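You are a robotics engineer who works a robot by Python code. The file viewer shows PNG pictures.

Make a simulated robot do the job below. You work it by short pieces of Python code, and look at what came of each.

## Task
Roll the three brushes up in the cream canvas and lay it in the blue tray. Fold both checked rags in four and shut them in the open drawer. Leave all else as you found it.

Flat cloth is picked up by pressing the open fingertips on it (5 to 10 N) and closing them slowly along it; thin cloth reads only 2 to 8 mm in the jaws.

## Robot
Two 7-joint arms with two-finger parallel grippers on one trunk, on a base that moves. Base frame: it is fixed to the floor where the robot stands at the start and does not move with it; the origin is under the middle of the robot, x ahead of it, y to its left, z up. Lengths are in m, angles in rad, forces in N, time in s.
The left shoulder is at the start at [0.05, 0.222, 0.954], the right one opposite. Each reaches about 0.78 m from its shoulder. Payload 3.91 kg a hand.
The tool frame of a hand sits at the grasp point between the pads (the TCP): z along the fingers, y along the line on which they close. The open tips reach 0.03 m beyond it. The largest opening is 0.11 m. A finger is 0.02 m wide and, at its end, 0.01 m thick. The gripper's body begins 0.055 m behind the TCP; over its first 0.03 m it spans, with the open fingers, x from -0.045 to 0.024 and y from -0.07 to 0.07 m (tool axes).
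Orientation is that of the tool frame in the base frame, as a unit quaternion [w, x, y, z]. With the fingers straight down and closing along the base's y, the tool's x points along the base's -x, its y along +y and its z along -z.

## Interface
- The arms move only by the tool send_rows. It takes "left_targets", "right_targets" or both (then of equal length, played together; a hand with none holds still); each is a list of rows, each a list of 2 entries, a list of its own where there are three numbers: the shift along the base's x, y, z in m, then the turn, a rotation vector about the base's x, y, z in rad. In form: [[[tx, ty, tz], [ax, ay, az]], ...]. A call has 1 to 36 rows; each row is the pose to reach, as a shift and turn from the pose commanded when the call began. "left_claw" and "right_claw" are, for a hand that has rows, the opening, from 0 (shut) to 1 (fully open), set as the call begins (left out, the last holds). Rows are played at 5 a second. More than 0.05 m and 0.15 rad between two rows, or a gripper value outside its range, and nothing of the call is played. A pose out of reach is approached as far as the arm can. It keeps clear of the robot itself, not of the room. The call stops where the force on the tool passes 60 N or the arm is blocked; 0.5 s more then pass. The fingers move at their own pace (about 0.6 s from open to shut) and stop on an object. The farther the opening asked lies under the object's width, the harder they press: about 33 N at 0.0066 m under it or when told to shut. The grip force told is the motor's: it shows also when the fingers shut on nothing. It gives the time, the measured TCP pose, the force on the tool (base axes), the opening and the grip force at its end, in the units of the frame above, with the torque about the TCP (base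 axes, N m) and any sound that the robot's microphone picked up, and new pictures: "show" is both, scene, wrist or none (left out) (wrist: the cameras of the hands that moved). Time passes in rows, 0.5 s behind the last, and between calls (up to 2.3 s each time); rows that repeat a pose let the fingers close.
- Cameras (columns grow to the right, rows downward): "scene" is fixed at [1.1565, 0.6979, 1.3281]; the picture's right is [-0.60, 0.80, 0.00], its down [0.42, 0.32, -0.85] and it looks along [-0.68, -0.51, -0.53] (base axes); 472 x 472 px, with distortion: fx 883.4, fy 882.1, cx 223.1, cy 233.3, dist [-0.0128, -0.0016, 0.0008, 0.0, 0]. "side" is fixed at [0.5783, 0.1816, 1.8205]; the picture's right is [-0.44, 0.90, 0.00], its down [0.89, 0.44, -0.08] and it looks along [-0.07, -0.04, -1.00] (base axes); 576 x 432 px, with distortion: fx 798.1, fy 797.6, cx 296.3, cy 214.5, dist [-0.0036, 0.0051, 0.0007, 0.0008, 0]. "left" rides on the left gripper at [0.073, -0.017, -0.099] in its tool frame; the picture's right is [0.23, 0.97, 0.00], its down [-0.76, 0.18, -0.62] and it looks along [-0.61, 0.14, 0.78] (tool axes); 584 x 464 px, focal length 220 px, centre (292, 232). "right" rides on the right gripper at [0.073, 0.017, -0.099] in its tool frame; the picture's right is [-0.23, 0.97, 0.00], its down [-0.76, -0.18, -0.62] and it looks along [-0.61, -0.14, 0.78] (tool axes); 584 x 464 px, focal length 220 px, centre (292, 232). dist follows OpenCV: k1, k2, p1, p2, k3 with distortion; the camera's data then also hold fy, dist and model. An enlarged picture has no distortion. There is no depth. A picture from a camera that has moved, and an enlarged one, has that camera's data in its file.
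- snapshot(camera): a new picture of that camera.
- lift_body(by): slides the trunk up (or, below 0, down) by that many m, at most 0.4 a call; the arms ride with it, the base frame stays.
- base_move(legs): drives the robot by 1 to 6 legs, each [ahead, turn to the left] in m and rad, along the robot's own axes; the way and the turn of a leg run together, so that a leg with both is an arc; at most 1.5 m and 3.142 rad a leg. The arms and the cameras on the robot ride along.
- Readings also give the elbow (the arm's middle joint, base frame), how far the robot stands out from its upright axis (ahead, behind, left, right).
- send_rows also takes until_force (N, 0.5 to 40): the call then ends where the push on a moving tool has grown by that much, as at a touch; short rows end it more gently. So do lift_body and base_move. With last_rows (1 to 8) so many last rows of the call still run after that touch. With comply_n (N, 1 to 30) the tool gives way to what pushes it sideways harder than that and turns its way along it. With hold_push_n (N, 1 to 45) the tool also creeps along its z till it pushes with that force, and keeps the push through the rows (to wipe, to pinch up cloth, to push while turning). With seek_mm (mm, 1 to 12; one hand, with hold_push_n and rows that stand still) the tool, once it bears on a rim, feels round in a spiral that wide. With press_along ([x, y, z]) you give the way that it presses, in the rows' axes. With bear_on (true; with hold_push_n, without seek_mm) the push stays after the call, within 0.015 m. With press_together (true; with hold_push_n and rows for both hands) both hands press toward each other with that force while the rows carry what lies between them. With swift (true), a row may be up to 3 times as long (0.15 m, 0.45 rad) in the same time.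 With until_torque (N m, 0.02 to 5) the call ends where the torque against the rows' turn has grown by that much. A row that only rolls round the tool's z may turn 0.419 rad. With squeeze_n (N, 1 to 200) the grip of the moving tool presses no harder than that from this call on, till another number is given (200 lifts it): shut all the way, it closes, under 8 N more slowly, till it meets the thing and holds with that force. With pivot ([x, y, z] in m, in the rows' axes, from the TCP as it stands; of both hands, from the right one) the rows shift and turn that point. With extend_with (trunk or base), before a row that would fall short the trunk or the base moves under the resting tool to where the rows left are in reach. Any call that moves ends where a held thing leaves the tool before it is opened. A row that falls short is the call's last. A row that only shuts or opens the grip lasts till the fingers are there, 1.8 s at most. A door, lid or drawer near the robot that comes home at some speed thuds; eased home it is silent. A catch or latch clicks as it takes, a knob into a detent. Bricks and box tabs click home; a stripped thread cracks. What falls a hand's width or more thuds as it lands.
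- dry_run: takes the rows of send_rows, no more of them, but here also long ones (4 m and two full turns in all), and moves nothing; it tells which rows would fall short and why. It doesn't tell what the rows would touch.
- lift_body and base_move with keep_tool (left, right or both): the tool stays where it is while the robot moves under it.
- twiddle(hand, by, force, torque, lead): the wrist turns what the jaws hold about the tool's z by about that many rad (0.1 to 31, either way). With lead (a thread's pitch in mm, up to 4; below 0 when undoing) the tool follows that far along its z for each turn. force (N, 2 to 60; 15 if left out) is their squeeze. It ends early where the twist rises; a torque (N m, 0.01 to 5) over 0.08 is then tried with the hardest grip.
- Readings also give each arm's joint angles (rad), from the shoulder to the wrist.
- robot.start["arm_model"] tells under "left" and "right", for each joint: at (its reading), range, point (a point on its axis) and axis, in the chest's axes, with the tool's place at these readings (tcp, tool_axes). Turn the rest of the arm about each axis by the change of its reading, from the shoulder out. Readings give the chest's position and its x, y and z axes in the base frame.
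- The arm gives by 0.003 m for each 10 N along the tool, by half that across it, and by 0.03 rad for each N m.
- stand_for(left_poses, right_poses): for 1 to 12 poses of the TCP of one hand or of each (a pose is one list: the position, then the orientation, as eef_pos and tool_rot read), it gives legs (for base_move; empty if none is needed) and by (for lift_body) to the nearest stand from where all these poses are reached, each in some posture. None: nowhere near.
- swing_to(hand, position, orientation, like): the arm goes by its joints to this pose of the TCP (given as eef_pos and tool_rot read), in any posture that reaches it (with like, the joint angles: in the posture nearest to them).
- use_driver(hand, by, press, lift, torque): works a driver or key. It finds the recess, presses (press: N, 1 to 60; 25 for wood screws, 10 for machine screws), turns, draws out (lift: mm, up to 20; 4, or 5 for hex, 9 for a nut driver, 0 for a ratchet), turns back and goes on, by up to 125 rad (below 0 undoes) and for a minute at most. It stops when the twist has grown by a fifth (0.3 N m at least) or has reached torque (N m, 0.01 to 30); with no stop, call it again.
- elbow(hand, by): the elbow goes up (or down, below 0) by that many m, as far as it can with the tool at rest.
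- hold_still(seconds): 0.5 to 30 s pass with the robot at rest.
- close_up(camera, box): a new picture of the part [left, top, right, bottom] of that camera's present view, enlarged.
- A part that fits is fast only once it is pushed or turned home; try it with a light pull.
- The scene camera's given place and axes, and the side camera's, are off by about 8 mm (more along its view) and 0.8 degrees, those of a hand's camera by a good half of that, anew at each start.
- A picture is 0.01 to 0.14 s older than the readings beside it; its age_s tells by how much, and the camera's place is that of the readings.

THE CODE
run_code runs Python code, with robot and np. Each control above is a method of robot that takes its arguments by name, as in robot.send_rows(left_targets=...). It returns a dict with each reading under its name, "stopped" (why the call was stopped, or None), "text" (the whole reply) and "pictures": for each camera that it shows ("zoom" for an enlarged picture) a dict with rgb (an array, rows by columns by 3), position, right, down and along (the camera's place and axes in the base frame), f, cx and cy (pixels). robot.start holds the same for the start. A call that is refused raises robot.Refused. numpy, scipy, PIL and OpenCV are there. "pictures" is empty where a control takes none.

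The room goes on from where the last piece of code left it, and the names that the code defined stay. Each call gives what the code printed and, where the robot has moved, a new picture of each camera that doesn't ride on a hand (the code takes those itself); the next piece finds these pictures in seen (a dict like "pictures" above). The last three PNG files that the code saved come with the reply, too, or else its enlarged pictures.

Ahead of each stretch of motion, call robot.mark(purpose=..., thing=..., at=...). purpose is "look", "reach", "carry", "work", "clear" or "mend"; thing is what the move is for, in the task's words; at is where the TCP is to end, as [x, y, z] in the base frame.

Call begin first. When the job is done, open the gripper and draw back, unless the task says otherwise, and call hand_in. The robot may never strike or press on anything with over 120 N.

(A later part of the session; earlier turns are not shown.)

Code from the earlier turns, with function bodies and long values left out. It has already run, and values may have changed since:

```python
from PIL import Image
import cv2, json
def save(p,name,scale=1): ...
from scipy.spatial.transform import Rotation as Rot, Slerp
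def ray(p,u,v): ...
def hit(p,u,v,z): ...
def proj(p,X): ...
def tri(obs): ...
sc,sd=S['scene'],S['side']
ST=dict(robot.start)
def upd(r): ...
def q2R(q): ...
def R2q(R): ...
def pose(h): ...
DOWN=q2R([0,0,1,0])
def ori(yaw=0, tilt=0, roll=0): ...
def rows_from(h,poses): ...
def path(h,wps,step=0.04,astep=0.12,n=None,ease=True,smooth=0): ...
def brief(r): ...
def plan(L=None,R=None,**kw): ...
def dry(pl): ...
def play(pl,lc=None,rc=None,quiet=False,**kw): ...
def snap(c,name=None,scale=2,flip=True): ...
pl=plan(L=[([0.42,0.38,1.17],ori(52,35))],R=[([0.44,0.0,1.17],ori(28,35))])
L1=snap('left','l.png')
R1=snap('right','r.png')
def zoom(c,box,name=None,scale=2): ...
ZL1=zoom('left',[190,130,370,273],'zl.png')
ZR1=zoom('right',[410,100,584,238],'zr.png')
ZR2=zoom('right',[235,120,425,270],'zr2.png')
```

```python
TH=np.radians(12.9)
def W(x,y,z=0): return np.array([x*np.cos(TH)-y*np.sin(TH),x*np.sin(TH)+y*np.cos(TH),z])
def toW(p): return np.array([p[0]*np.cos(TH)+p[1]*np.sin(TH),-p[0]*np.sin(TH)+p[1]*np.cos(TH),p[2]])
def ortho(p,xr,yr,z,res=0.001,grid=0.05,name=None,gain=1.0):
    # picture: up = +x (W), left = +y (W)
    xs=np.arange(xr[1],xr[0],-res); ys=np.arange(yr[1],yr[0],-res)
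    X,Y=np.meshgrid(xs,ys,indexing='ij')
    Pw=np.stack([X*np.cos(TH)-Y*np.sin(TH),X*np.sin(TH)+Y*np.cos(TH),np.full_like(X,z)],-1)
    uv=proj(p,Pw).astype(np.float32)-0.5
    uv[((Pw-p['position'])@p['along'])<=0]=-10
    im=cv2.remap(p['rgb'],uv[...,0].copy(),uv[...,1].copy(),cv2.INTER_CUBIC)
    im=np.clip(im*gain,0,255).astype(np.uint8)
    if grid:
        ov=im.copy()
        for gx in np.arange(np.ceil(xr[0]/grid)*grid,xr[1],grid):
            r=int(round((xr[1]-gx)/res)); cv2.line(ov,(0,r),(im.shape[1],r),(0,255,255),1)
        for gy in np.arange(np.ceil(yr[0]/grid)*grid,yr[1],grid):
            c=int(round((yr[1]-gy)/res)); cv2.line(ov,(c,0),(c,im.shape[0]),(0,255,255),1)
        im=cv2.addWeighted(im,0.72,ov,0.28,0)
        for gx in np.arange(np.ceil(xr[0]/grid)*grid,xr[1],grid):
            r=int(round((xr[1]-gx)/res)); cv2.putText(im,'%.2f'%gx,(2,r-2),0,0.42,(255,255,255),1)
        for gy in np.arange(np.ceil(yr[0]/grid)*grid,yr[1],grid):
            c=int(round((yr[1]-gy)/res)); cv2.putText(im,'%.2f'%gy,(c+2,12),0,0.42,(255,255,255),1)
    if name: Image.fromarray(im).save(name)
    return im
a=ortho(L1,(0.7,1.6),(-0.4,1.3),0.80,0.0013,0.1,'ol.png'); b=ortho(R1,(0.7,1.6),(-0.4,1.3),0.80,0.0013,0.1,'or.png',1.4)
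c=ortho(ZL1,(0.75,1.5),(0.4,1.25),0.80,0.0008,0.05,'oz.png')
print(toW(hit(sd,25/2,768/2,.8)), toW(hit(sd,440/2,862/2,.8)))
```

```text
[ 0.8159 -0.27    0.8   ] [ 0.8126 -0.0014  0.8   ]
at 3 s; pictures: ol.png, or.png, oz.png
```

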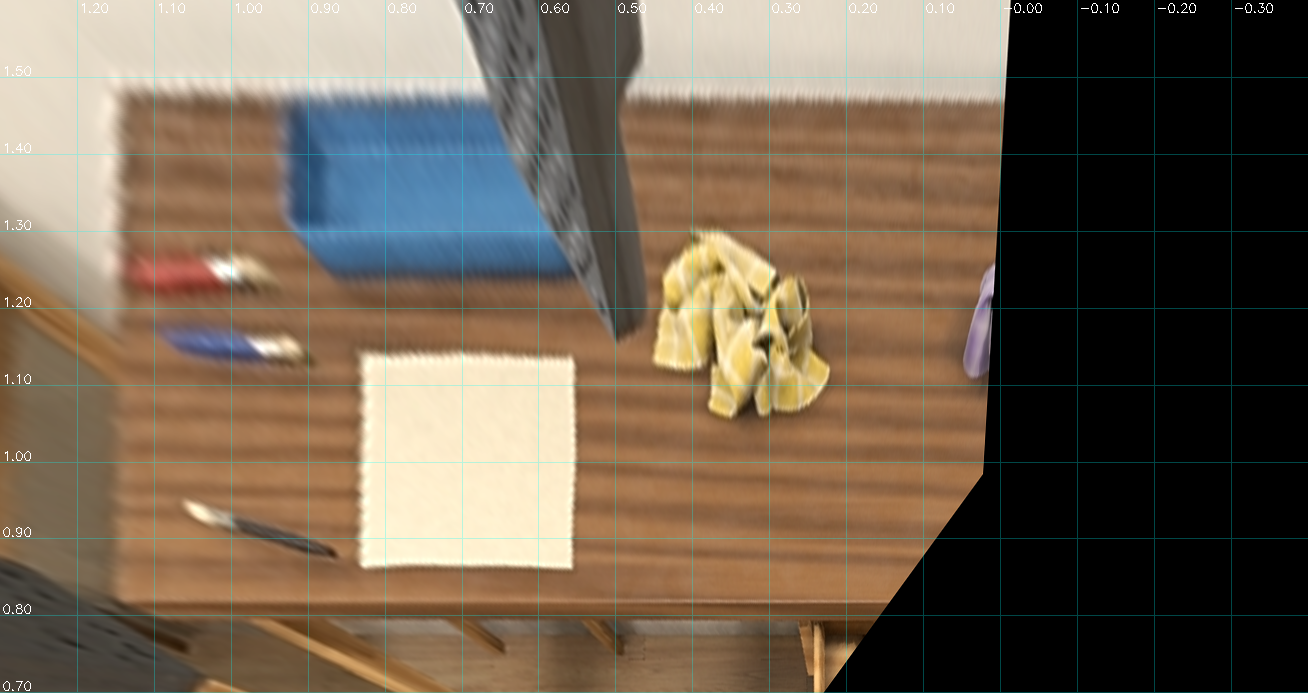

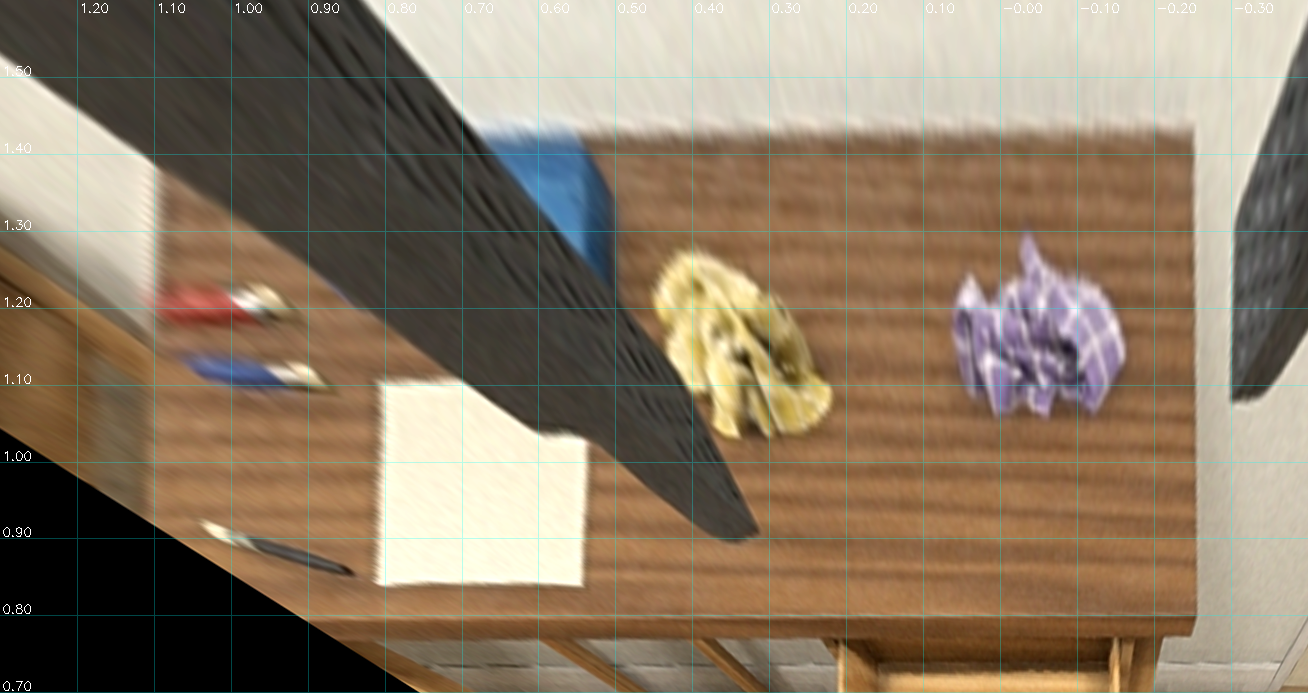

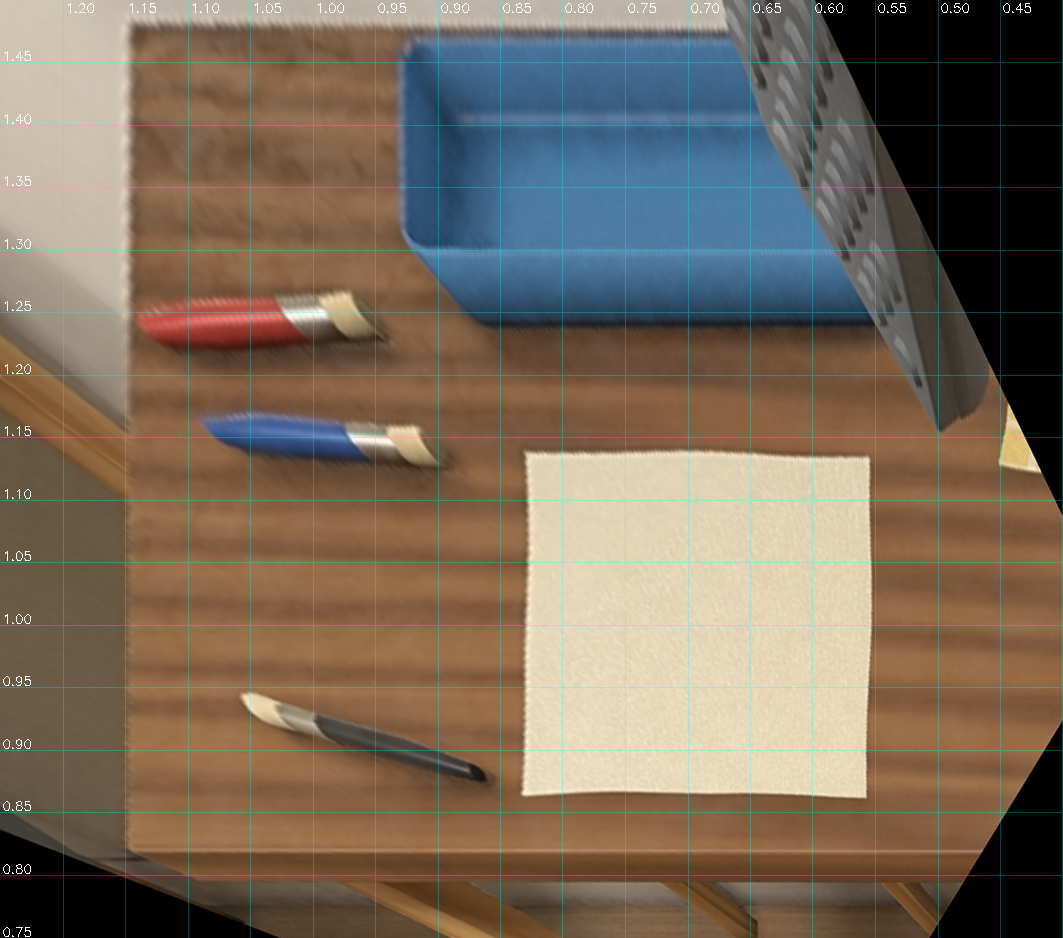

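```python
print(ST['text'])
from scipy.optimize import least_squares
AM=robot.start['arm_model']
def fk(h,q):
    m=AM[h]; Rm=np.eye(3); t=np.zeros(3); pts=[]
    for i in range(7):
        p=np.array(m['point'][i]); a=np.array(m['axis'][i]); a=a/np.linalg.norm(a)
        pts.append(Rm@p+t)
        Ri=Rot.from_rotvec(a*(q[i]-m['at'][i])).as_matrix()
        t=t+Rm@(p-Ri@p); Rm=Rm@Ri
    return Rm@np.array(m['tcp'])+t, Rm@np.array(m['tool_axes']).T, np.array(pts)
for h in('left','right'):
    p,Rm,pts=fk(h,ST[h+'_joint angles']); print(p+ST['chest position'],ST[h+'_eef_pos'],(Rot.from_matrix(Rm)*pose(h)[1].inv()).magnitude())
    print(np.linalg.norm(pts[3]-pts[1]),np.linalg.norm(pts[5]-pts[3]),np.linalg.norm(p-pts[5]))
print('wheel',hit(sc,800/2,835/2,0.1),hit(sc,860/2,835/2,0.1))
print('knee',tri([(sc,690/2,590/2),(sd,715/2,140/2)]))
# candidate poses in W
def WR(yaw=0,tilt=0,roll=0): return ori(yaw+np.degrees(TH),tilt,roll)
def RW(axis,deg):
    a={'x':W(1,0),'y':W(0,1),'z':np.array([0,0,1.])}[axis]; return Rot.from_rotvec(a*np.radians(deg))
def P7(p,R): return list(map(float,p))+list(map(float,R2q(R)))
Lp=[P7(W(x,0.745,0.84),RW('y',a)*WR(-90)) for x,a in[(0.9,-30),(0.95,50),(1.07,-30),(1.12,50)]]
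Rp=[P7(W(x,0.625,0.84),RW('y',a)*WR(90)) for x,a in[(0.9,-30),(0.95,50),(1.07,-30),(1.12,50)]]
print(robot.stand_for(left_poses=Lp,right_poses=Rp)['text'])
```

```text
t: 2.8
left_eef_pos: [0.4201, 0.3802, 1.1705]
left_tool_rot: [0.271, -0.42, 0.856, 0.133]
left_force: [-0.4, -1.2, -0.4]
left_wrist_torque: [0.0, 0.01, 0.13]
left_opening: 0.11
left_grasp_force: 0.2
left_joint angles: [-0.202, 2.51, 0.717, 1.33, 1.859, -1.785, 1.136]
left_elbow: [0.114, 0.387, 1.193]
right_eef_pos: [0.4403, 0.0002, 1.1702]
right_tool_rot: [0.292, -0.231, 0.925, 0.072]
right_force: [-0.9, 0.4, 2.4]
right_wrist_torque: [0.01, 0.18, -0.12]
right_opening: 0.11
right_grasp_force: 0.1
right_joint angles: [2.285, 0.216, -1.25, 1.208, -1.403, 1.723, -2.494]
right_elbow: [0.268, -0.268, 1.151]
left joints allow a turn about the tool's z of: [4.014, -1.745]
right joints allow a turn about the tool's z of: [5.585, -0.524]
trunk travel left (down, up): [-0.196, 0.287]
robot x, y, heading: [0.0027, 0.0006, 0.003]
stands out: [0.49, 0.29, 0.46, 0.34]
chest position: [-0.0001, 0.0, 0.9531]
chest axes: [[1.0, 0.0, 0.0001], [0.0, 1.0, 0.0], [-0.0001, 0.0, 1.0]]
[0.4202 0.38   1.1703] [0.4201, 0.3802, 1.1705] 0.001658104336110275
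0.2982986222465332 0.288652300788222 0.19000052207293217
[0.4401 0.0004 1.17  ] [0.4403, 0.0002, 1.1702] 0.0015690650061930837
0.2982837828042267 0.2887597061847562 0.19000035816806532
wheel [-0.088  0.195  0.1  ] [-0.1238  0.2423  0.1   ]
knee (array([0.2096, 0.1579, 0.5508]), [array([-28.3,   0.8]), array([26. , -3.2])])
legs: None
by: None
at 3 s; pictures: scene, side
```

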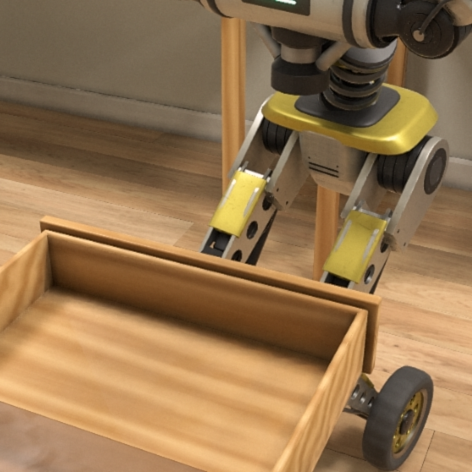

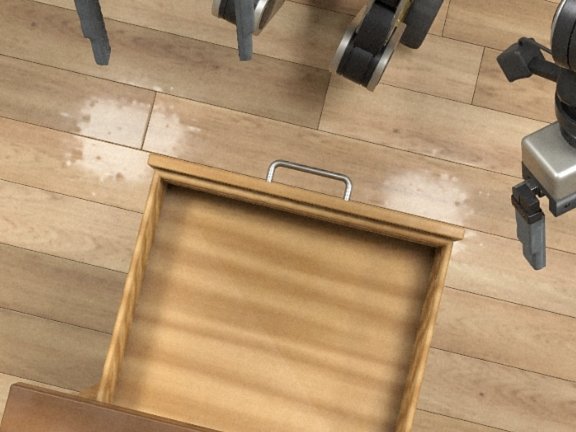

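```python
def fk(h,q):
    m=AMn[h]; Rm=np.eye(3); t=np.zeros(3); pts=[]
    for i in range(7):
        p=m['p'][i]; K=m['K'][i]; d=q[i]-m['at'][i]
        pts.append(Rm@p+t)
        Ri=np.eye(3)+np.sin(d)*K+(1-np.cos(d))*(K@K)
        t=t+Rm@(p-Ri@p); Rm=Rm@Ri
    return Rm@m['tcp']+t, Rm@m['ax'], np.array(pts)
AMn={}
for h in AM:
    m=AM[h]; Ks=[]
    for a in m['axis']:
        a=np.array(a)/np.linalg.norm(a); Ks.append(np.array([[0,-a[2],a[1]],[a[2],0,-a[0]],[-a[1],a[0],0]]))
    AMn[h]=dict(p=np.array(m['point']),K=Ks,at=np.array(m['at']),tcp=np.array(m['tcp']),ax=np.array(m['tool_axes']).T,rg=np.array(m['range']))
def ik(h,p,R,base,q0,wreg=0.003):
    # base=(x,y,heading,chest z) in the base frame
    Rb=Rot.from_euler('z',base[2]); pl=Rb.inv().apply(np.array(p)-[base[0],base[1],base[3]]); Rl=(Rb.inv()*R).as_matrix()
    rg=AMn[h]['rg']; lo=rg[:,0]+0.06; hi=rg[:,1]-0.06; q0=np.clip(q0,lo+1e-3,hi-1e-3)
    def f(q):
        a,b,_=fk(h,q); return np.r_[a-pl,0.2*(b-Rl).ravel()/1.41,wreg*(q-q0)]
    s=least_squares(f,q0,bounds=(lo,hi),max_nfev=60)
    a,b,pts=fk(h,s.x); e=np.linalg.norm(a-pl)+0.2*np.linalg.norm(b-Rl)/1.41
    return s.x,e,Rb.apply(pts)+[base[0],base[1],base[3]]
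def BW(x,y,hd,z): p=W(x,y); return (p[0],p[1],TH+np.radians(hd),z)
def chain(h,poses,base,q=None,verbose=False):
    q=np.array(ST[h+'_joint angles']) if q is None else q; es=[]
    for p,R in poses:
        q,e,pts=ik(h,p,R,base,q); es.append(round(e*1000))
        if verbose: print(np.round(q,2),round(e*1000),'elbow',toW(pts[3]))
    return es,q
for bx in (0.52,0.6):
  for cz in (1.1,1.22):
    b=BW(bx,0.70,0,cz)
    for h,y,yaw in(('left',0.745,-90),('right',0.625,90)):
        pre=[(W(0.95,y,0.95),WR(0)),(W(0.95,y,0.95),WR(yaw/2))]
        fw=[(W(x,y,0.84),RW('y',a)*WR(yaw)) for x,a in[(0.92,0),(0.92,-30),(0.92,0),(0.96,45),(1.07,0),(1.07,-30),(1.07,0),(1.11,45)]]
        bw=[(W(x,y,0.84),RW('y',a)*WR(yaw)) for x,a in[(1.06,0),(1.06,30),(1.06,0),(1.02,-50),(0.91,0),(0.91,30),(0.91,0),(0.87,-50)]]
        print(bx,cz,h,'fw',chain(h,pre+fw,b)[0],'bw',chain(h,pre+bw,b)[0])
```

```text
0.52 1.1 left fw [94, 94, 125, 119, 125, 226, 199, 165, 199, 329] bw [94, 94, 193, 256, 193, 153, 122, 167, 122, 148]
0.52 1.1 right fw [0, 0, 58, 0, 58, 194, 128, 13, 128, 299] bw [0, 0, 124, 232, 124, 0, 53, 144, 53, 0]
0.52 1.22 left fw [142, 142, 203, 203, 203, 299, 268, 241, 268, 391] bw [142, 142, 262, 322, 262, 241, 200, 243, 200, 233]
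0.52 1.22 right fw [0, 0, 37, 0, 37, 224, 115, 0, 115, 295] bw [0, 0, 110, 220, 110, 0, 32, 147, 32, 15]
0.6 1.1 left fw [68, 68, 106, 121, 106, 184, 154, 133, 154, 271] bw [68, 68, 149, 204, 149, 141, 105, 135, 105, 197]
0.6 1.1 right fw [0, 0, 16, 0, 16, 140, 91, 0, 91, 244] bw [0, 0, 86, 188, 86, 0, 11, 90, 11, 23]
0.6 1.22 left fw [117, 117, 187, 203, 187, 263, 228, 215, 228, 339] bw [117, 117, 224, 276, 224, 231, 186, 217, 186, 256]
0.6 1.22 right fw [0, 0, 0, 0, 0, 182, 73, 0, 73, 259] bw [0, 0, 68, 181, 68, 9, 0, 105, 0, 21]
at 3 s; pictures: none, as the robot has not moved
```

```python
QA=np.array([1.88,0.36,-1.53,1.69,-1.26,1.68,-1.79]); QB=np.array([1.88,0.36,-1.53,1.69,1.88,-1.68,1.35])
for h in('left','right'):
    for Q in(QA,QB):
        p,Rm,pts=fk(h,Q); print(h,p,np.round(Rm,2).tolist())
for bx in (0.52,0.6):
  for cz in (1.0,1.1,1.22):
    b=BW(bx,0.70,0,cz)
    for h,y,yaw in(('right',0.625,90),('right',0.625,-90)):
      for Q in (QB if yaw>0 else QA,):
        pre=[(W(0.95,y,0.95),WR(0)),(W(0.95,y,0.95),WR(yaw/2))]
        fw=[(W(x,y,0.84),RW('y',a)*WR(yaw)) for x,a in[(0.92,0),(0.92,-30),(0.92,0),(0.96,45),(1.07,0),(1.07,-30),(1.07,0),(1.11,45)]]
        bw=[(W(x,y,0.84),RW('y',a)*WR(yaw)) for x,a in[(1.06,0),(1.06,30),(1.06,0),(1.02,-50),(0.91,0),(0.91,30),(0.91,0),(0.87,-50)]]
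        print(bx,cz,h,yaw,'fw',chain(h,pre+fw,b,Q)[0],'bw',chain(h,pre+bw,b,Q)[0])
```

```text
left [ 0.4014  0.0332 -0.0642] [[-1.0, 0.0, -0.0], [0.0, 1.0, -0.0], [0.0, -0.0, -1.0]]
left [ 0.4017  0.0332 -0.0643] [[-1.0, 0.0, -0.0], [0.0, 1.0, -0.0], [0.0, -0.0, -1.0]]
right [ 0.4014 -0.0331 -0.0643] [[-1.0, -0.0, -0.0], [-0.0, 1.0, 0.0], [0.0, 0.0, -1.0]]
right [ 0.4017 -0.0332 -0.0645] [[-1.0, -0.0, -0.0], [-0.0, 1.0, 0.0], [0.0, 0.0, -1.0]]
0.52 1.0 right 90 fw [0, 0, 0, 0, 0, 1, 0, 0, 0, 117] bw [0, 0, 0, 18, 0, 0, 0, 0, 0, 21]
0.52 1.0 right -90 fw [0, 0, 0, 0, 0, 1, 0, 0, 0, 117] bw [0, 0, 0, 18, 0, 0, 0, 0, 0, 21]
0.52 1.1 right 90 fw [0, 0, 0, 0, 0, 0, 0, 0, 0, 123] bw [0, 0, 0, 25, 0, 0, 0, 0, 0, 0]
0.52 1.1 right -90 fw [0, 0, 0, 0, 0, 0, 0, 0, 0, 123] bw [0, 0, 0, 25, 0, 0, 0, 0, 0, 0]
0.52 1.22 right 90 fw [0, 0, 0, 0, 0, 11, 0, 0, 0, 152] bw [0, 0, 0, 55, 0, 0, 0, 0, 0, 0]
0.52 1.22 right -90 fw [0, 0, 0, 0, 0, 11, 0, 0, 0, 152] bw [0, 0, 0, 55, 0, 1, 0, 0, 0, 15]
0.6 1.0 right 90 fw [0, 0, 0, 7, 0, 0, 0, 0, 0, 42] bw [0, 0, 0, 0, 0, 0, 0, 0, 0, 70]
0.6 1.0 right -90 fw [0, 0, 0, 7, 0, 0, 0, 0, 0, 42] bw [0, 0, 0, 0, 0, 0, 0, 0, 0, 70]
0.6 1.1 right 90 fw [0, 0, 0, 0, 0, 0, 0, 0, 0, 42] bw [0, 0, 0, 0, 0, 0, 0, 0, 0, 23]
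0.6 1.1 right -90 fw [0, 0, 0, 0, 0, 0, 0, 0, 0, 42] bw [0, 0, 0, 0, 0, 0, 0, 0, 0, 23]
0.6 1.22 right 90 fw [0, 0, 0, 0, 0, 0, 0, 0, 0, 76] bw [0, 0, 0, 0, 0, 0, 0, 0, 0, 0]
0.6 1.22 right -90 fw [0, 0, 0, 0, 0, 0, 0, 0, 0, 76] bw [0, 0, 0, 0, 0, 9, 0, 0, 0, 21]
at 3 s; pictures: none, as the robot has not moved
```

```python
def baseW():
    x,y,hd=ST['robot x, y, heading']; p=toW([x,y,0]); return p[0],p[1],hd-TH
def sim_legs(legs,s=None):
    x,y,hd=baseW() if s is None else s; tr=[]
    for d,t in legs:
        for k in range(20):
            hd+=t/40; x+=d/20*np.cos(hd); y+=d/20*np.sin(hd); hd+=t/40; tr.append((x,y,hd))
    return np.array(tr)
phi=np.radians(72); r_=0.30
x0,y0,h0=baseW()
s1=(0.72-y0-r_*(1-np.cos(phi)))/np.sin(phi)
s2=0.585-x0-s1*np.cos(phi)-r_*np.sin(phi)
legs=[[0,float(phi-h0)],[float(s1),0],[float(r_*phi),float(-phi)],[float(s2),0]]
tr=sim_legs(legs); print(legs,tr[-1],'min dist to drawer corner',np.hypot(tr[:,0]-0.49,tr[:,1]-0.255).min())
robot.mark(purpose="reach",thing="brushes and cream canvas",at=list(map(float,W(0.95,0.92,1.12))))
r=upd(robot.lift_body(by=0.2)); print(r['stopped'],r['chest position'],r['stands out'])
r=upd(robot.base_move(legs=legs)); print(r['text']); print(baseW())
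```

```text
[[0, 1.4787845349431858], [0.5391088837775012, 0], [0.37699111843077515, -1.2566370614359172], [0.13032343291177473, 0]] [ 0.585  0.72  -0.   ] min dist to drawer corner 0.3847463566511627
None [0.0, -0.0001, 1.1534] [0.49, 0.29, 0.46, 0.34]
t: 16.8
left_eef_pos: [0.7306, 1.2943, 1.3698]
left_tool_rot: [0.254, -0.512, 0.805, 0.161]
left_force: [-1.0, 0.6, -0.3]
left_wrist_torque: [0.08, -0.17, -0.07]
left_opening: 0.11
left_grasp_force: 0.1
left_joint angles: [-0.202, 2.508, 0.717, 1.33, 1.861, -1.785, 1.134]
left_elbow: [0.43, 1.234, 1.393]
right_eef_pos: [0.8342, 0.9286, 1.3697]
right_tool_rot: [0.281, -0.333, 0.894, 0.104]
right_force: [0.1, -1.4, 1.8]
right_wrist_torque: [0.21, 0.27, 0.1]
right_opening: 0.11
right_grasp_force: 0.0
right_joint angles: [2.286, 0.218, -1.253, 1.21, -1.4, 1.721, -2.492]
right_elbow: [0.726, 0.629, 1.352]
trunk travel left (down, up): [-0.395, 0.087]
robot x, y, heading: [0.405, 0.8286, 0.219]
stands out: [0.49, 0.29, 0.46, 0.34]
chest position: [0.4053, 0.8303, 1.1534]
chest axes: [[0.975, 0.2223, -0.0007], [-0.2223, 0.975, 0.0], [0.0006, 0.0002, 1.0]]
cut short: leg 3
(np.float64(0.5797633297741192), np.float64(0.7172708285224111), np.float64(-0.006147473507268519))
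at 17 s; pictures: scene, side
```

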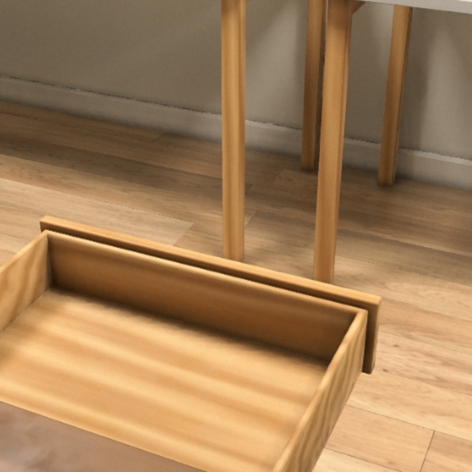

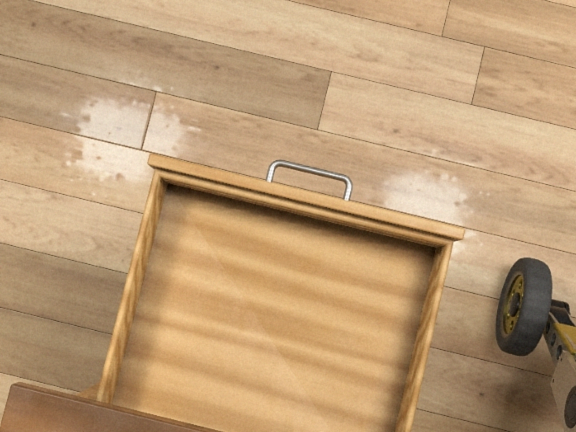

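```python
def curbase():
    c=ST['chest position']; return (c[0],c[1],ST['robot x, y, heading'][2],c[2])
b=curbase()
tl=(W(1.0,1.0,1.08),WR(-90)); tr_=(W(1.0,0.52,1.08),WR(90))
QL=QB.copy()
for h,t in(('left',tl),('right',tr_)):
    for Q in(QA,QB,np.array([1.3,0.8,-0.9,1.5,1.7,-1.5,0.])):
        es,q=chain(h,[(t[0],WR(0)),(t[0],WR(-45 if h=='left' else 45)),t],b,Q,True); print(h,es)
```

```text
[ 1.87  1.05 -1.56  1.82 -1.36  1.79 -2.34] 0 elbow [0.7917 1.1878 1.2022]
[ 1.58  1.01 -1.19  1.88 -1.47  1.95 -2.94] 34 elbow [0.8071 1.1819 1.1628]
[ 1.69  0.92 -1.31  2.17 -1.5   1.95 -2.94] 198 elbow [0.8259 1.1656 1.1811]
left [0, 34, 198]
[ 1.87  1.05 -1.56  1.82  1.79 -1.79  0.8 ] 0 elbow [0.7916 1.1878 1.2023]
[ 1.84  1.05 -1.52  1.82  1.78 -1.81  0.02] 0 elbow [0.7928 1.1878 1.1985]
[ 1.81  1.05 -1.49  1.82  1.77 -1.82 -0.76] 0 elbow [0.7939 1.1877 1.1949]
left [0, 0, 0]
[ 1.58  1.02 -1.19  1.82  1.68 -1.95  0.83] 0 elbow [0.8049 1.1835 1.1622]
[ 1.58  1.02 -1.19  1.82  1.68 -1.95  0.04] 0 elbow [0.8049 1.1835 1.1622]
[ 1.58  1.02 -1.19  1.82  1.68 -1.95 -0.74] 0 elbow [0.8049 1.1835 1.1622]
left [0, 0, 0]
[ 1.86  0.83 -1.55  1.83 -1.32  1.74 -2.12] 0 elbow [0.8349 0.2896 1.2155]
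[ 1.82  0.83 -1.5   1.83 -1.34  1.77 -2.9 ] 0 elbow [0.8371 0.2898 1.2085]
[ 1.63  0.72 -1.23  2.09 -1.48  1.95 -2.94] 152 elbow [0.8627 0.312  1.1735]
right [0, 0, 152]
[ 1.86  0.83 -1.55  1.83  1.82 -1.74  1.02] 0 elbow [0.8349 0.2896 1.2155]
[ 1.82  0.83 -1.5   1.83  1.8  -1.77  0.24] 0 elbow [0.837  0.2897 1.2085]
[ 1.79  0.82 -1.46  1.83  1.79 -1.79 -0.54] 0 elbow [0.839  0.2901 1.202 ]
right [0, 0, 0]
[ 1.58  0.79 -1.18  1.83  1.68 -1.95  1.05] 0 elbow [0.8511 0.2973 1.1622]
[ 1.58  0.79 -1.18  1.83  1.68 -1.95  0.27] 0 elbow [0.8511 0.2973 1.1623]
[ 1.58  0.79 -1.18  1.83  1.68 -1.95 -0.51] 0 elbow [0.8511 0.2973 1.1623]
right [0, 0, 0]
at 17 s; pictures: none, as the robot has not moved
```

```python
robot.mark(purpose="reach",thing="brushes",at=list(map(float,tl[0])))
r=upd(robot.swing_to(hand='left',position=list(map(float,tl[0])),orientation=list(map(float,R2q(tl[1]))),like=[1.81,1.05,-1.49,1.82,1.77,-1.82,-0.76])); brief(r); print(r['left_joint angles'])
robot.mark(purpose="reach",thing="cream canvas",at=list(map(float,tr_[0])))
r=upd(robot.swing_to(hand='right',position=list(map(float,tr_[0])),orientation=list(map(float,R2q(tr_[1]))),like=[1.79,0.82,-1.46,1.83,1.79,-1.79,-0.54])); brief(r); print(r['right_joint angles'])
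L2=snap('left','l.png');R2=snap('right','r.png')
```

```text
t=21.4 stopped=None
 left p=[0.7522, 1.1978, 1.0801] F=[-0.4, -0.2, -1.5] op=0.11 gf=0.1
 right p=[0.834, 0.9284, 1.3701] F=[-0.4, -1.1, 3.1] op=0.11 gf=0.2
[1.827, 1.035, -1.51, 1.815, 1.766, -1.815, -0.763]
t=26.6 stopped=None
 left p=[0.7521, 1.1979, 1.08] F=[-1.2, -0.4, -1.2] op=0.11 gf=0.1
 right p=[0.8592, 0.7297, 1.0801] F=[-0.2, 0.7, 2.1] op=0.11 gf=0.1
[1.861, 0.834, -1.553, 1.831, 1.819, -1.744, -0.552]
at 27 s; pictures: scene, side, l.png, r.png
```

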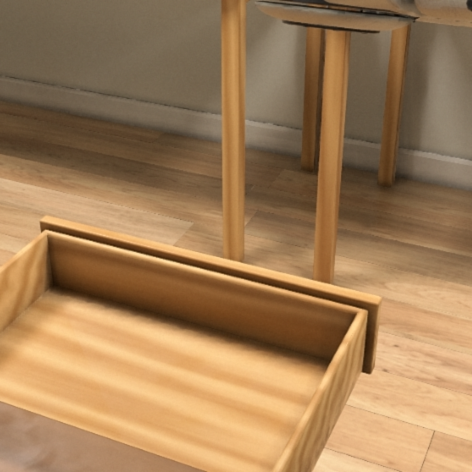

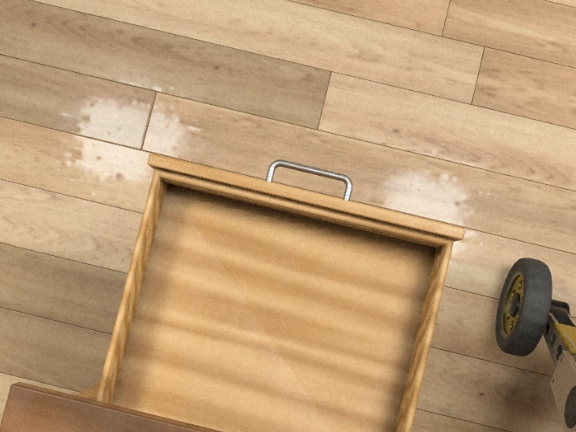

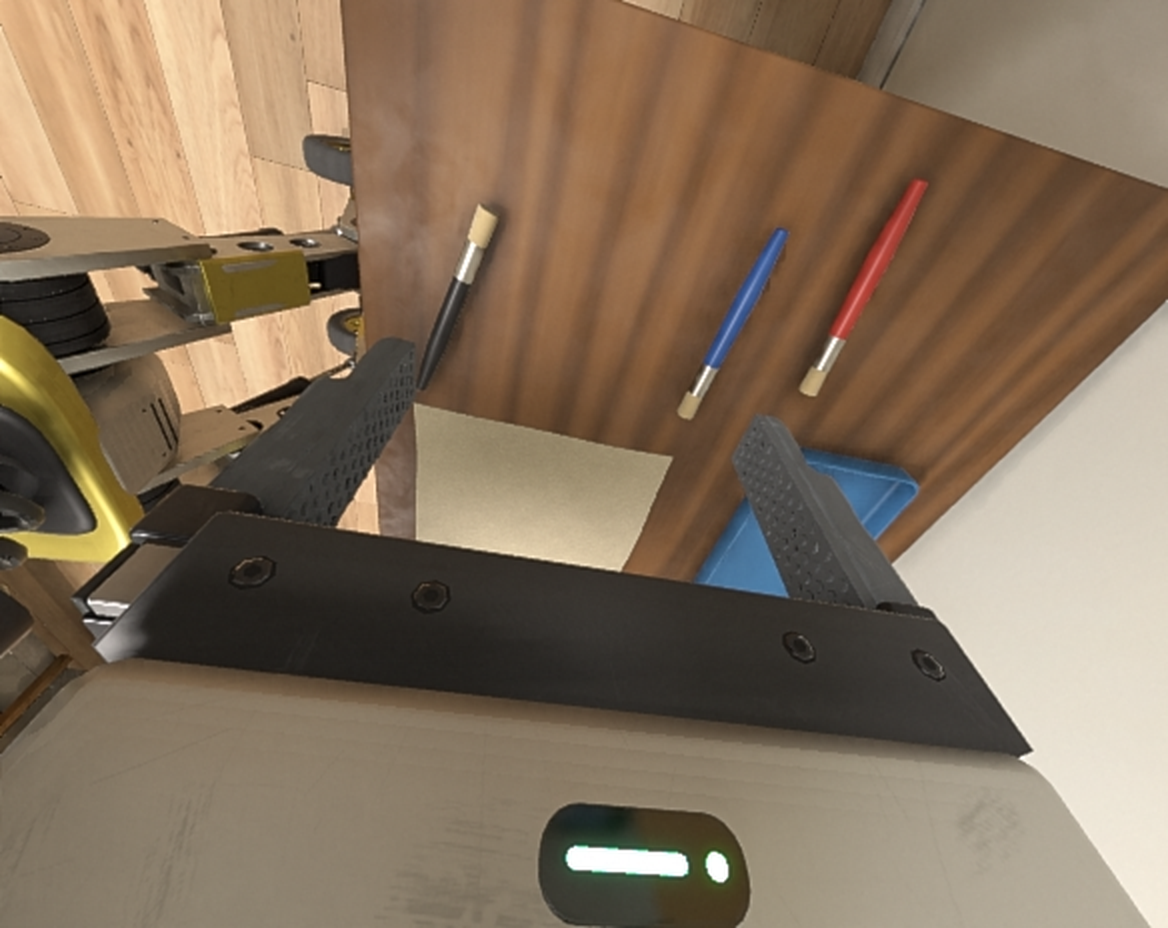

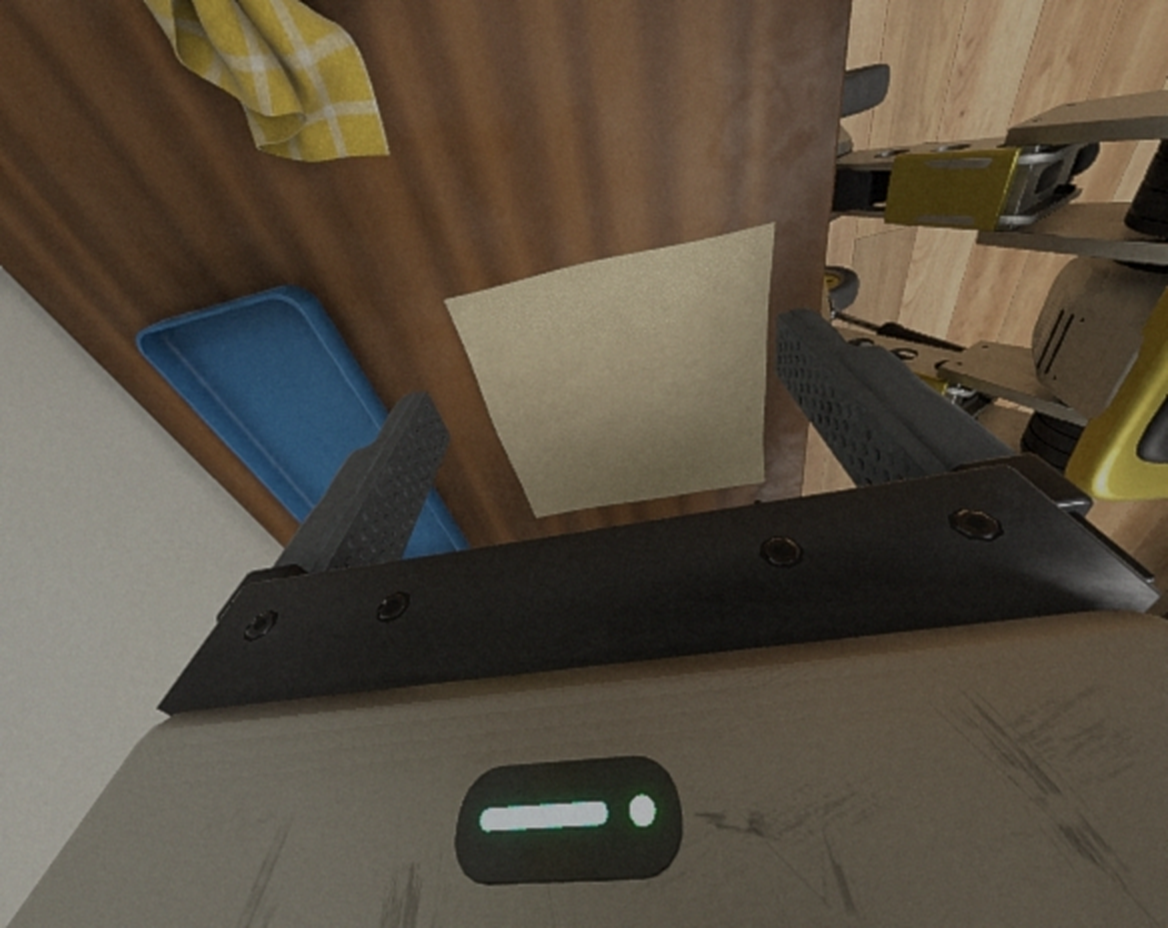

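```python
def tagpose(p,h):
    p['h']=h; p['tp'],p['tR']=pose(h); return p
tagpose(L2,'left');tagpose(R2,'right')
for p,h,tp,tq in((L1,'left',[0.4201,0.3802,1.1705],None),(R1,'right',[0.4403,0.0002,1.1702],None)):
    p['h']=h
for p in (ZL1,): p['h']='left'
for p in (ZR1,ZR2): p['h']='right'
for p,h in((L2,'left'),(R2,'right')):
    tp,tR=pose(h)
    print(h,[np.round(2*proj(p,tp+tR.apply([x,y,0.03]))) for y in(-0.055,0.055) for x in(0.01,-0.01)])
ZL2=zoom('left',[190,80,480,310],'zl.png'); ZL2['h']='left'
ZR3=zoom('right',[200,95,420,270],'zr.png'); ZR3['h']='right'
```

```text
left [array([415., 339.]), array([415., 395.]), array([748., 410.]), array([724., 455.])]
right [array([420., 408.]), array([445., 454.]), array([754., 337.]), array([754., 393.])]
at 27 s; pictures: zl.png, zr.png
```

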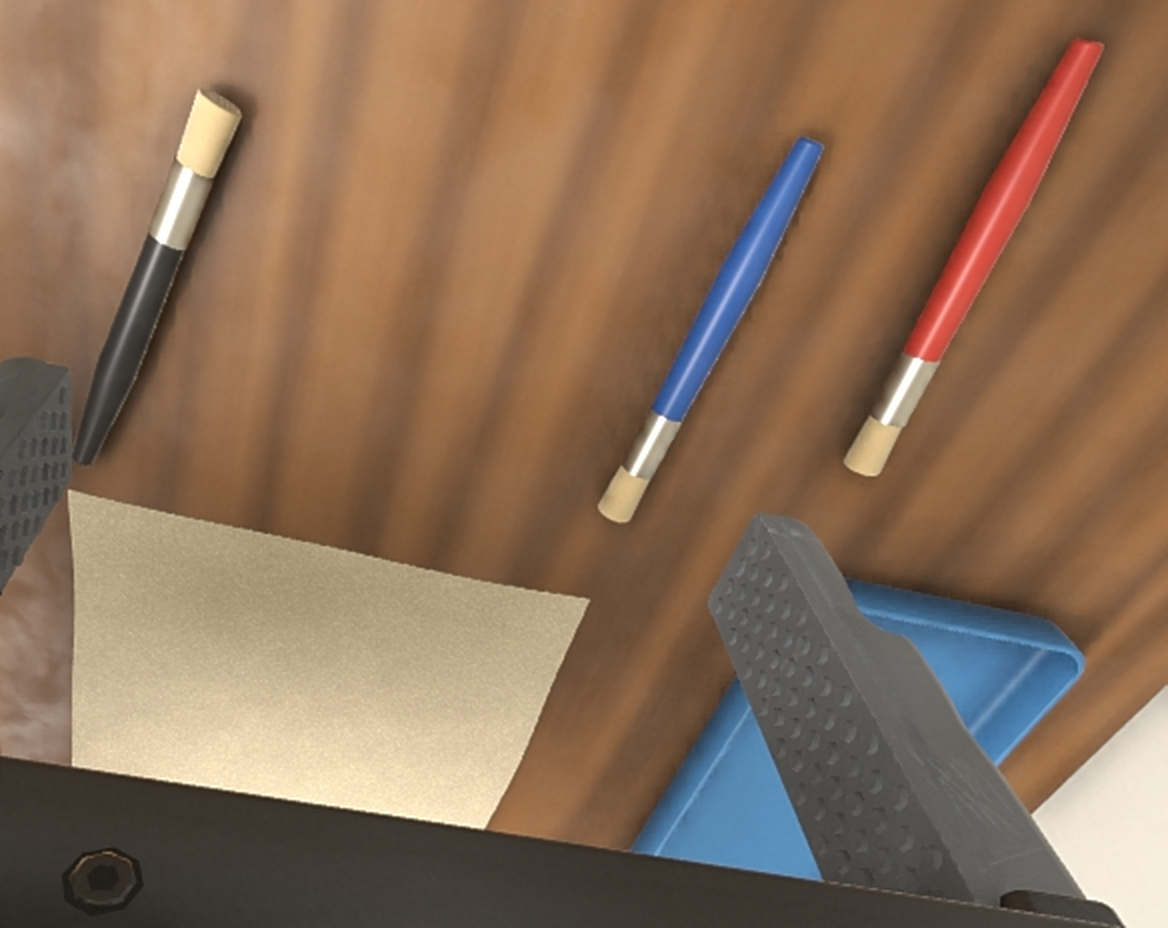

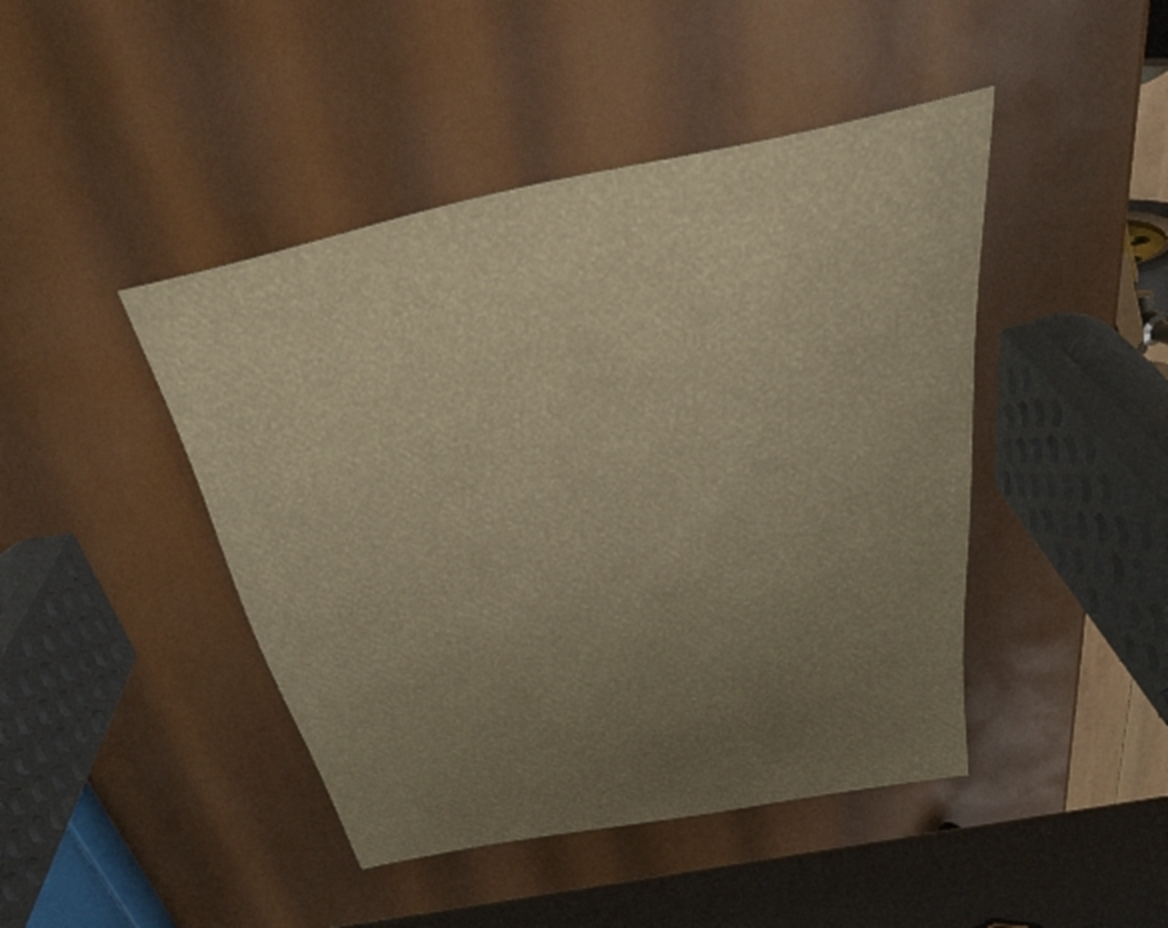

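```python
CAL={'left':np.zeros(6),'right':np.zeros(6)}
def cam(p,c=None):
    if 'h' not in p: return p
    c=CAL[p['h']] if c is None else c
    M=np.array([p['right'],p['down'],p['along']]).T
    M2=M@Rot.from_rotvec(c[3:]).as_matrix()
    q=dict(p); q.pop('h'); q['position']=np.array(p['position'])+M@c[:3]; q['right'],q['down'],q['along']=M2.T
    return q
OBS={'A':[(ZL1,547,162),(ZR1,392,265),(ZR3,994,86)],
'B':[(ZL1,859,415),(ZR1,879,236),(ZL2,68,490),(ZR3,968,775)],
'C':[(ZL1,538,490),(ZR1,413,524),(ZL2,590,599),(ZR3,363,869)],
'D':[(ZL1,216,305),(ZR3,118,291)],
'ke':[(ZL1,866,444),(ZR1,903,260),(ZL2,85,460)],
'be':[(ZL1,727,605),(ZR1,714,510),(ZL2,811,143)],
're':[(ZL1,691,635),(ZR1,662,563),(ZL2,1088,44)],
'bt':[(ZL1,601,529),(ZR1,504,519),(ZL2,614,512)],
'rt':[(ZL1,550,571),(ZR1,441,588),(ZL2,862,466)],
'kt':[(ZL1,931,553),(ZR1,1070,301),(ZL2,220,103)],
'yc':[(ZL1,56,210),(R2,388,154)]}
FING=[(ZL2,'left',[0.01,-1],(69,369)),(ZL2,'left',[0.01,1],(757,516)),(ZL2,'left',[-0.01,1],(708,603)),(L2,'left',[-0.01,-1],(413,402)),
(ZR3,'right',[0.01,-1],(73,537)),(ZR3,'right',[-0.01,-1],(136,655)),(ZR3,'right',[0.01,1],(1001,335)),(ZR3,'right',[-0.01,1],(1001,489))]
PS={h:pose(h) for h in('left','right')}
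names=list(OBS)
X0=np.array([tri([(p,u/2,v/2) for p,u,v in OBS[n]])[0] for n in names])
def res(x):
    c={'left':x[:6],'right':x[6:12]}; X=x[16:].reshape(-1,3); r=[]
    for n,Xi in zip(names,X):
        for p,u,v in OBS[n]: r+=list((proj(cam(p,c[p['h']]),Xi)-[u/2,v/2])/p['f']/(0.0015 if n in 'ABCD' else 0.003))
        if n in 'ABCD': r.append((Xi[2]-x[15])/0.001)
    for p,h,(fx,s),(u,v) in FING:
        Xi=PS[h][0]+PS[h][1].apply([fx*x[14]/0.01,s*x[12],x[13]]); r+=list((proj(cam(p,c[h]),Xi)-[u/2,v/2])/p['f']/0.004)
    for h in c: r+=list(c[h][:3]/0.004)+list(c[h][3:]/0.007)
    r+=[(x[12]-0.055)/0.001,(x[13]-0.03)/0.0015,(x[14]-0.01)/0.001]
    return np.array(r)
s=least_squares(res,np.r_[np.zeros(12),0.055,0.03,0.01,0.8,X0.ravel()],x_scale=0.01)
print(s.cost,len(s.fun),s.x[:16]); CAL={'left':s.x[:6],'right':s.x[6:12]}
PT={n:toW(X) for n,X in zip(names,s.x[16:].reshape(-1,3))}
for n in PT: print(n,PT[n])
print(np.round(s.fun,1))
```

```text
12.469544500279476 101 [ 0.0005 -0.0015  0.0012  0.004  -0.0102 -0.0011 -0.0034  0.0037  0.0032 -0.0082 -0.0078  0.0039  0.0562  0.0303  0.0098  0.7996]
A [0.8639 0.5496 0.7996]
B [0.8668 0.8204 0.7997]
C [1.1382 0.8162 0.7996]
D [1.1354 0.5448 0.7994]
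ke [0.8768 0.8436 0.8067]
be [1.1404 1.0427 0.8082]
re [1.2193 1.0928 0.8081]
bt [1.1286 0.8737 0.8066]
rt [1.2318 0.9243 0.8069]
kt [0.924  1.0059 0.8083]
yc [1.1304 0.4415 0.7996]
[ 0.1  0.1  0.4  0.1 -0.2 -0.2 -0.   0.  -0.1  0.5  0.   0.2  0.1 -0.1 -0.2  0.1  0.  -0.2  0.1  0.2 -0.1 -0.1 -0.1  0.   0.1  0.2  0.4 -0.  -0.1
 -0.2 -0.3  0.2  0.1 -0.3  0.1  0.  -0.3  0.4 -0.4  0.2 -0.2 -0.2 -0.   0.2 -0.1 -0.1 -0.  -0.  -0.3 -0.6  0.6  0.   0.2  0.1 -0.1 -0.3  0.2  0.1
  0.   0.   0.1  0.2 -1.5  0.6 -0.8 -0.5 -0.3 -0.   0.1  0.1 -0.3  0.7  0.1  0.2 -0.2  1.   0.8 -1.6  0.1  0.3  0.5  1.5  0.3 -0.7 -0.9 -0.4  0.1
 -0.4  0.3  0.6 -1.5 -0.2 -0.9  0.9  0.8 -1.2 -1.1  0.6  1.2  0.2 -0.2]
at 27 s; pictures: none, as the robot has not moved
```

```python
def T2(*obs):
    X,e=tri([(cam(p),u/2,v/2) for p,u,v in obs]); return toW(X),np.array(e).ravel()
def H2(p,u,v,z=0.8): return toW(hit(cam(p),u/2,v/2,z))
print('vents',T2((L2,162,420),(R2,1068,342)))
print('yellow front',T2((L2,100,430),(R2,1110,380)))
print('table edge',H2(L2,345,30),H2(L2,378,500),H2(R2,850,20),H2(R2,805,480))
print('table left',H2(L2,640,8),H2(L2,1160,187))
for z in(0.83,0.84,0.85): print('tray',z,H2(R2,290,290,z),H2(R2,138,335,z),H2(L2,915,483,z),H2(ZL1,470,530,z),H2(ZL1,365,588,z))
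for nm,a,b_ in(('blue',(715,318),(745,333)),('red',(975,225),(1008,241)),('bristle',(599,506),(632,518))):
    print(nm,np.linalg.norm(H2(ZL2,*a,0.807)-H2(ZL2,*b_,0.807)))
for t in(0,8,12,15):
    print(t,chain('left',[(W(1.2255,1.0085,0.832),RW('y',-t)*WR(-86))],curbase(),None,True)[0])
    pl=plan(L=[(W(1.2255,1.0085,0.802)-0.03*(RW('y',-t)*WR(-86)).apply([0,0,1]),RW('y',-t)*WR(-86))]); dry(pl)
```

```text
vents (array([0.5915, 0.7213, 0.7807]), array([-2.5,  0.5, -3. , -0.3]))
yellow front (array([0.5816, 0.7395, 0.8279]), array([ 0.4, -0.1,  0.5,  0.1]))
table edge [0.8275 1.0818 0.8   ] [0.8248 0.677  0.8   ] [0.8228 0.4468 0.8   ] [0.8226 0.8273 0.8   ]
table left [1.0015 1.1316 0.8   ] [1.3947 1.1293 0.8   ]
tray 0.83 [1.2367 0.5025 0.83  ] [1.3829 0.5049 0.83  ] [1.3795 0.8628 0.83  ] [1.1863 0.8003 0.83  ] [1.3768 0.8529 0.83  ]
tray 0.84 [1.2295 0.501  0.84  ] [1.3715 0.5033 0.84  ] [1.3681 0.8689 0.84  ] [1.1658 0.7841 0.84  ] [1.3512 0.8353 0.84  ]
tray 0.85 [1.2224 0.4995 0.85  ] [1.3602 0.5017 0.85  ] [1.3567 0.875  0.85  ] [1.1454 0.7679 0.85  ] [1.3257 0.8177 0.85  ]
blue 0.01542274016371567
red 0.016523464195388925
bristle 0.01827162749017027
[ 1.35  0.19 -1.62  0.15  1.63 -1.28 -1.54] 26 elbow [0.9206 0.9753 1.0885]
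0 [26]
DRY left hand would fall short: row 9, 10 (row 9: the arm is stretched; short by 0.016 m and 0.0 rad; no clear posture reaches the last pose from here; it does with the base 0.1 m ahead and 0.0 to the left; it does with the tool turned by [0.157, -0.506, 0.0] rad about the base axes; with extend_with the robot looks for a place from which the rows are in reach)
[ 1.35  0.26 -1.63  0.29  1.61 -1.19 -1.47] 2 elbow [0.917  0.9971 1.0879]
8 [2]
DRY every row is in reach
[ 1.35  0.39 -1.64  0.55  1.55 -1.11 -1.32] 0 elbow [0.9073 1.0351 1.0904]
12 [0]
DRY every row is in reach
[ 1.35  0.46 -1.65  0.68  1.51 -1.05 -1.24] 0 elbow [0.9009 1.0526 1.0913]
15 [0]
DRY every row is in reach
at 27 s; pictures: scene, side
```

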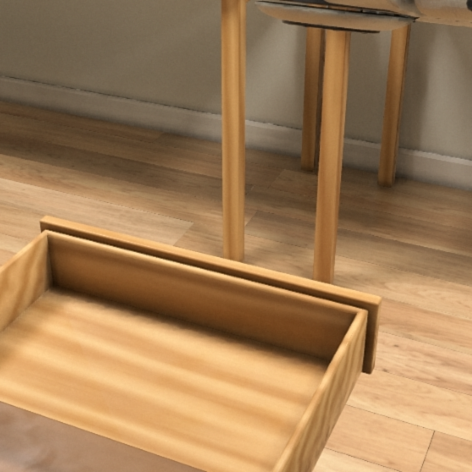

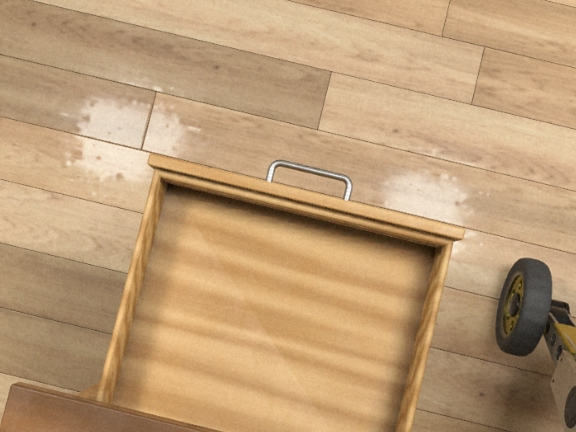

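```python
ZT=0.7985
def tip(x,y,z,R): return (W(x,y,z)-0.03*R.apply([0,0,1]),R)
def tipW(h):
    p,R=pose(h); return toW(p+0.03*R.apply([0,0,1]))
def mk(purpose,thing,p): robot.mark(purpose=purpose,thing=thing,at=[float(v) for v in p])
def look(h,name=None,scale=2,box=None):
    p=snap(h) if box is None else zoom(h,box)
    p['h']=h
    if name: save(p,name,scale)
    return p
Rr=RW('y',-10)*WR(-85.8)
t=tip(1.2255,1.0085,0.804,Rr); a=(t[0]-0.05*Rr.apply([0,0,1]),Rr)
mk('reach','red brush',t[0])
r=play(plan(L=[a]),lc=0.31)
La=look('left'); ortho(cam(La),(1.14,1.30),(0.88,1.12),0.807,0.0003,0.02,'o.png'); save(La,'l.png',2)
```

```text
t=28.9 stopped=None
 left p=[0.9557, 1.2529, 0.8824] F=[-2.8, -0.9, -0.5] op=0.0337 gf=0.0
 right p=[0.8594, 0.7301, 1.0799] F=[0.3, 0.3, 0.9] op=0.11 gf=0.1
at 29 s; pictures: scene, side, o.png, l.png
```

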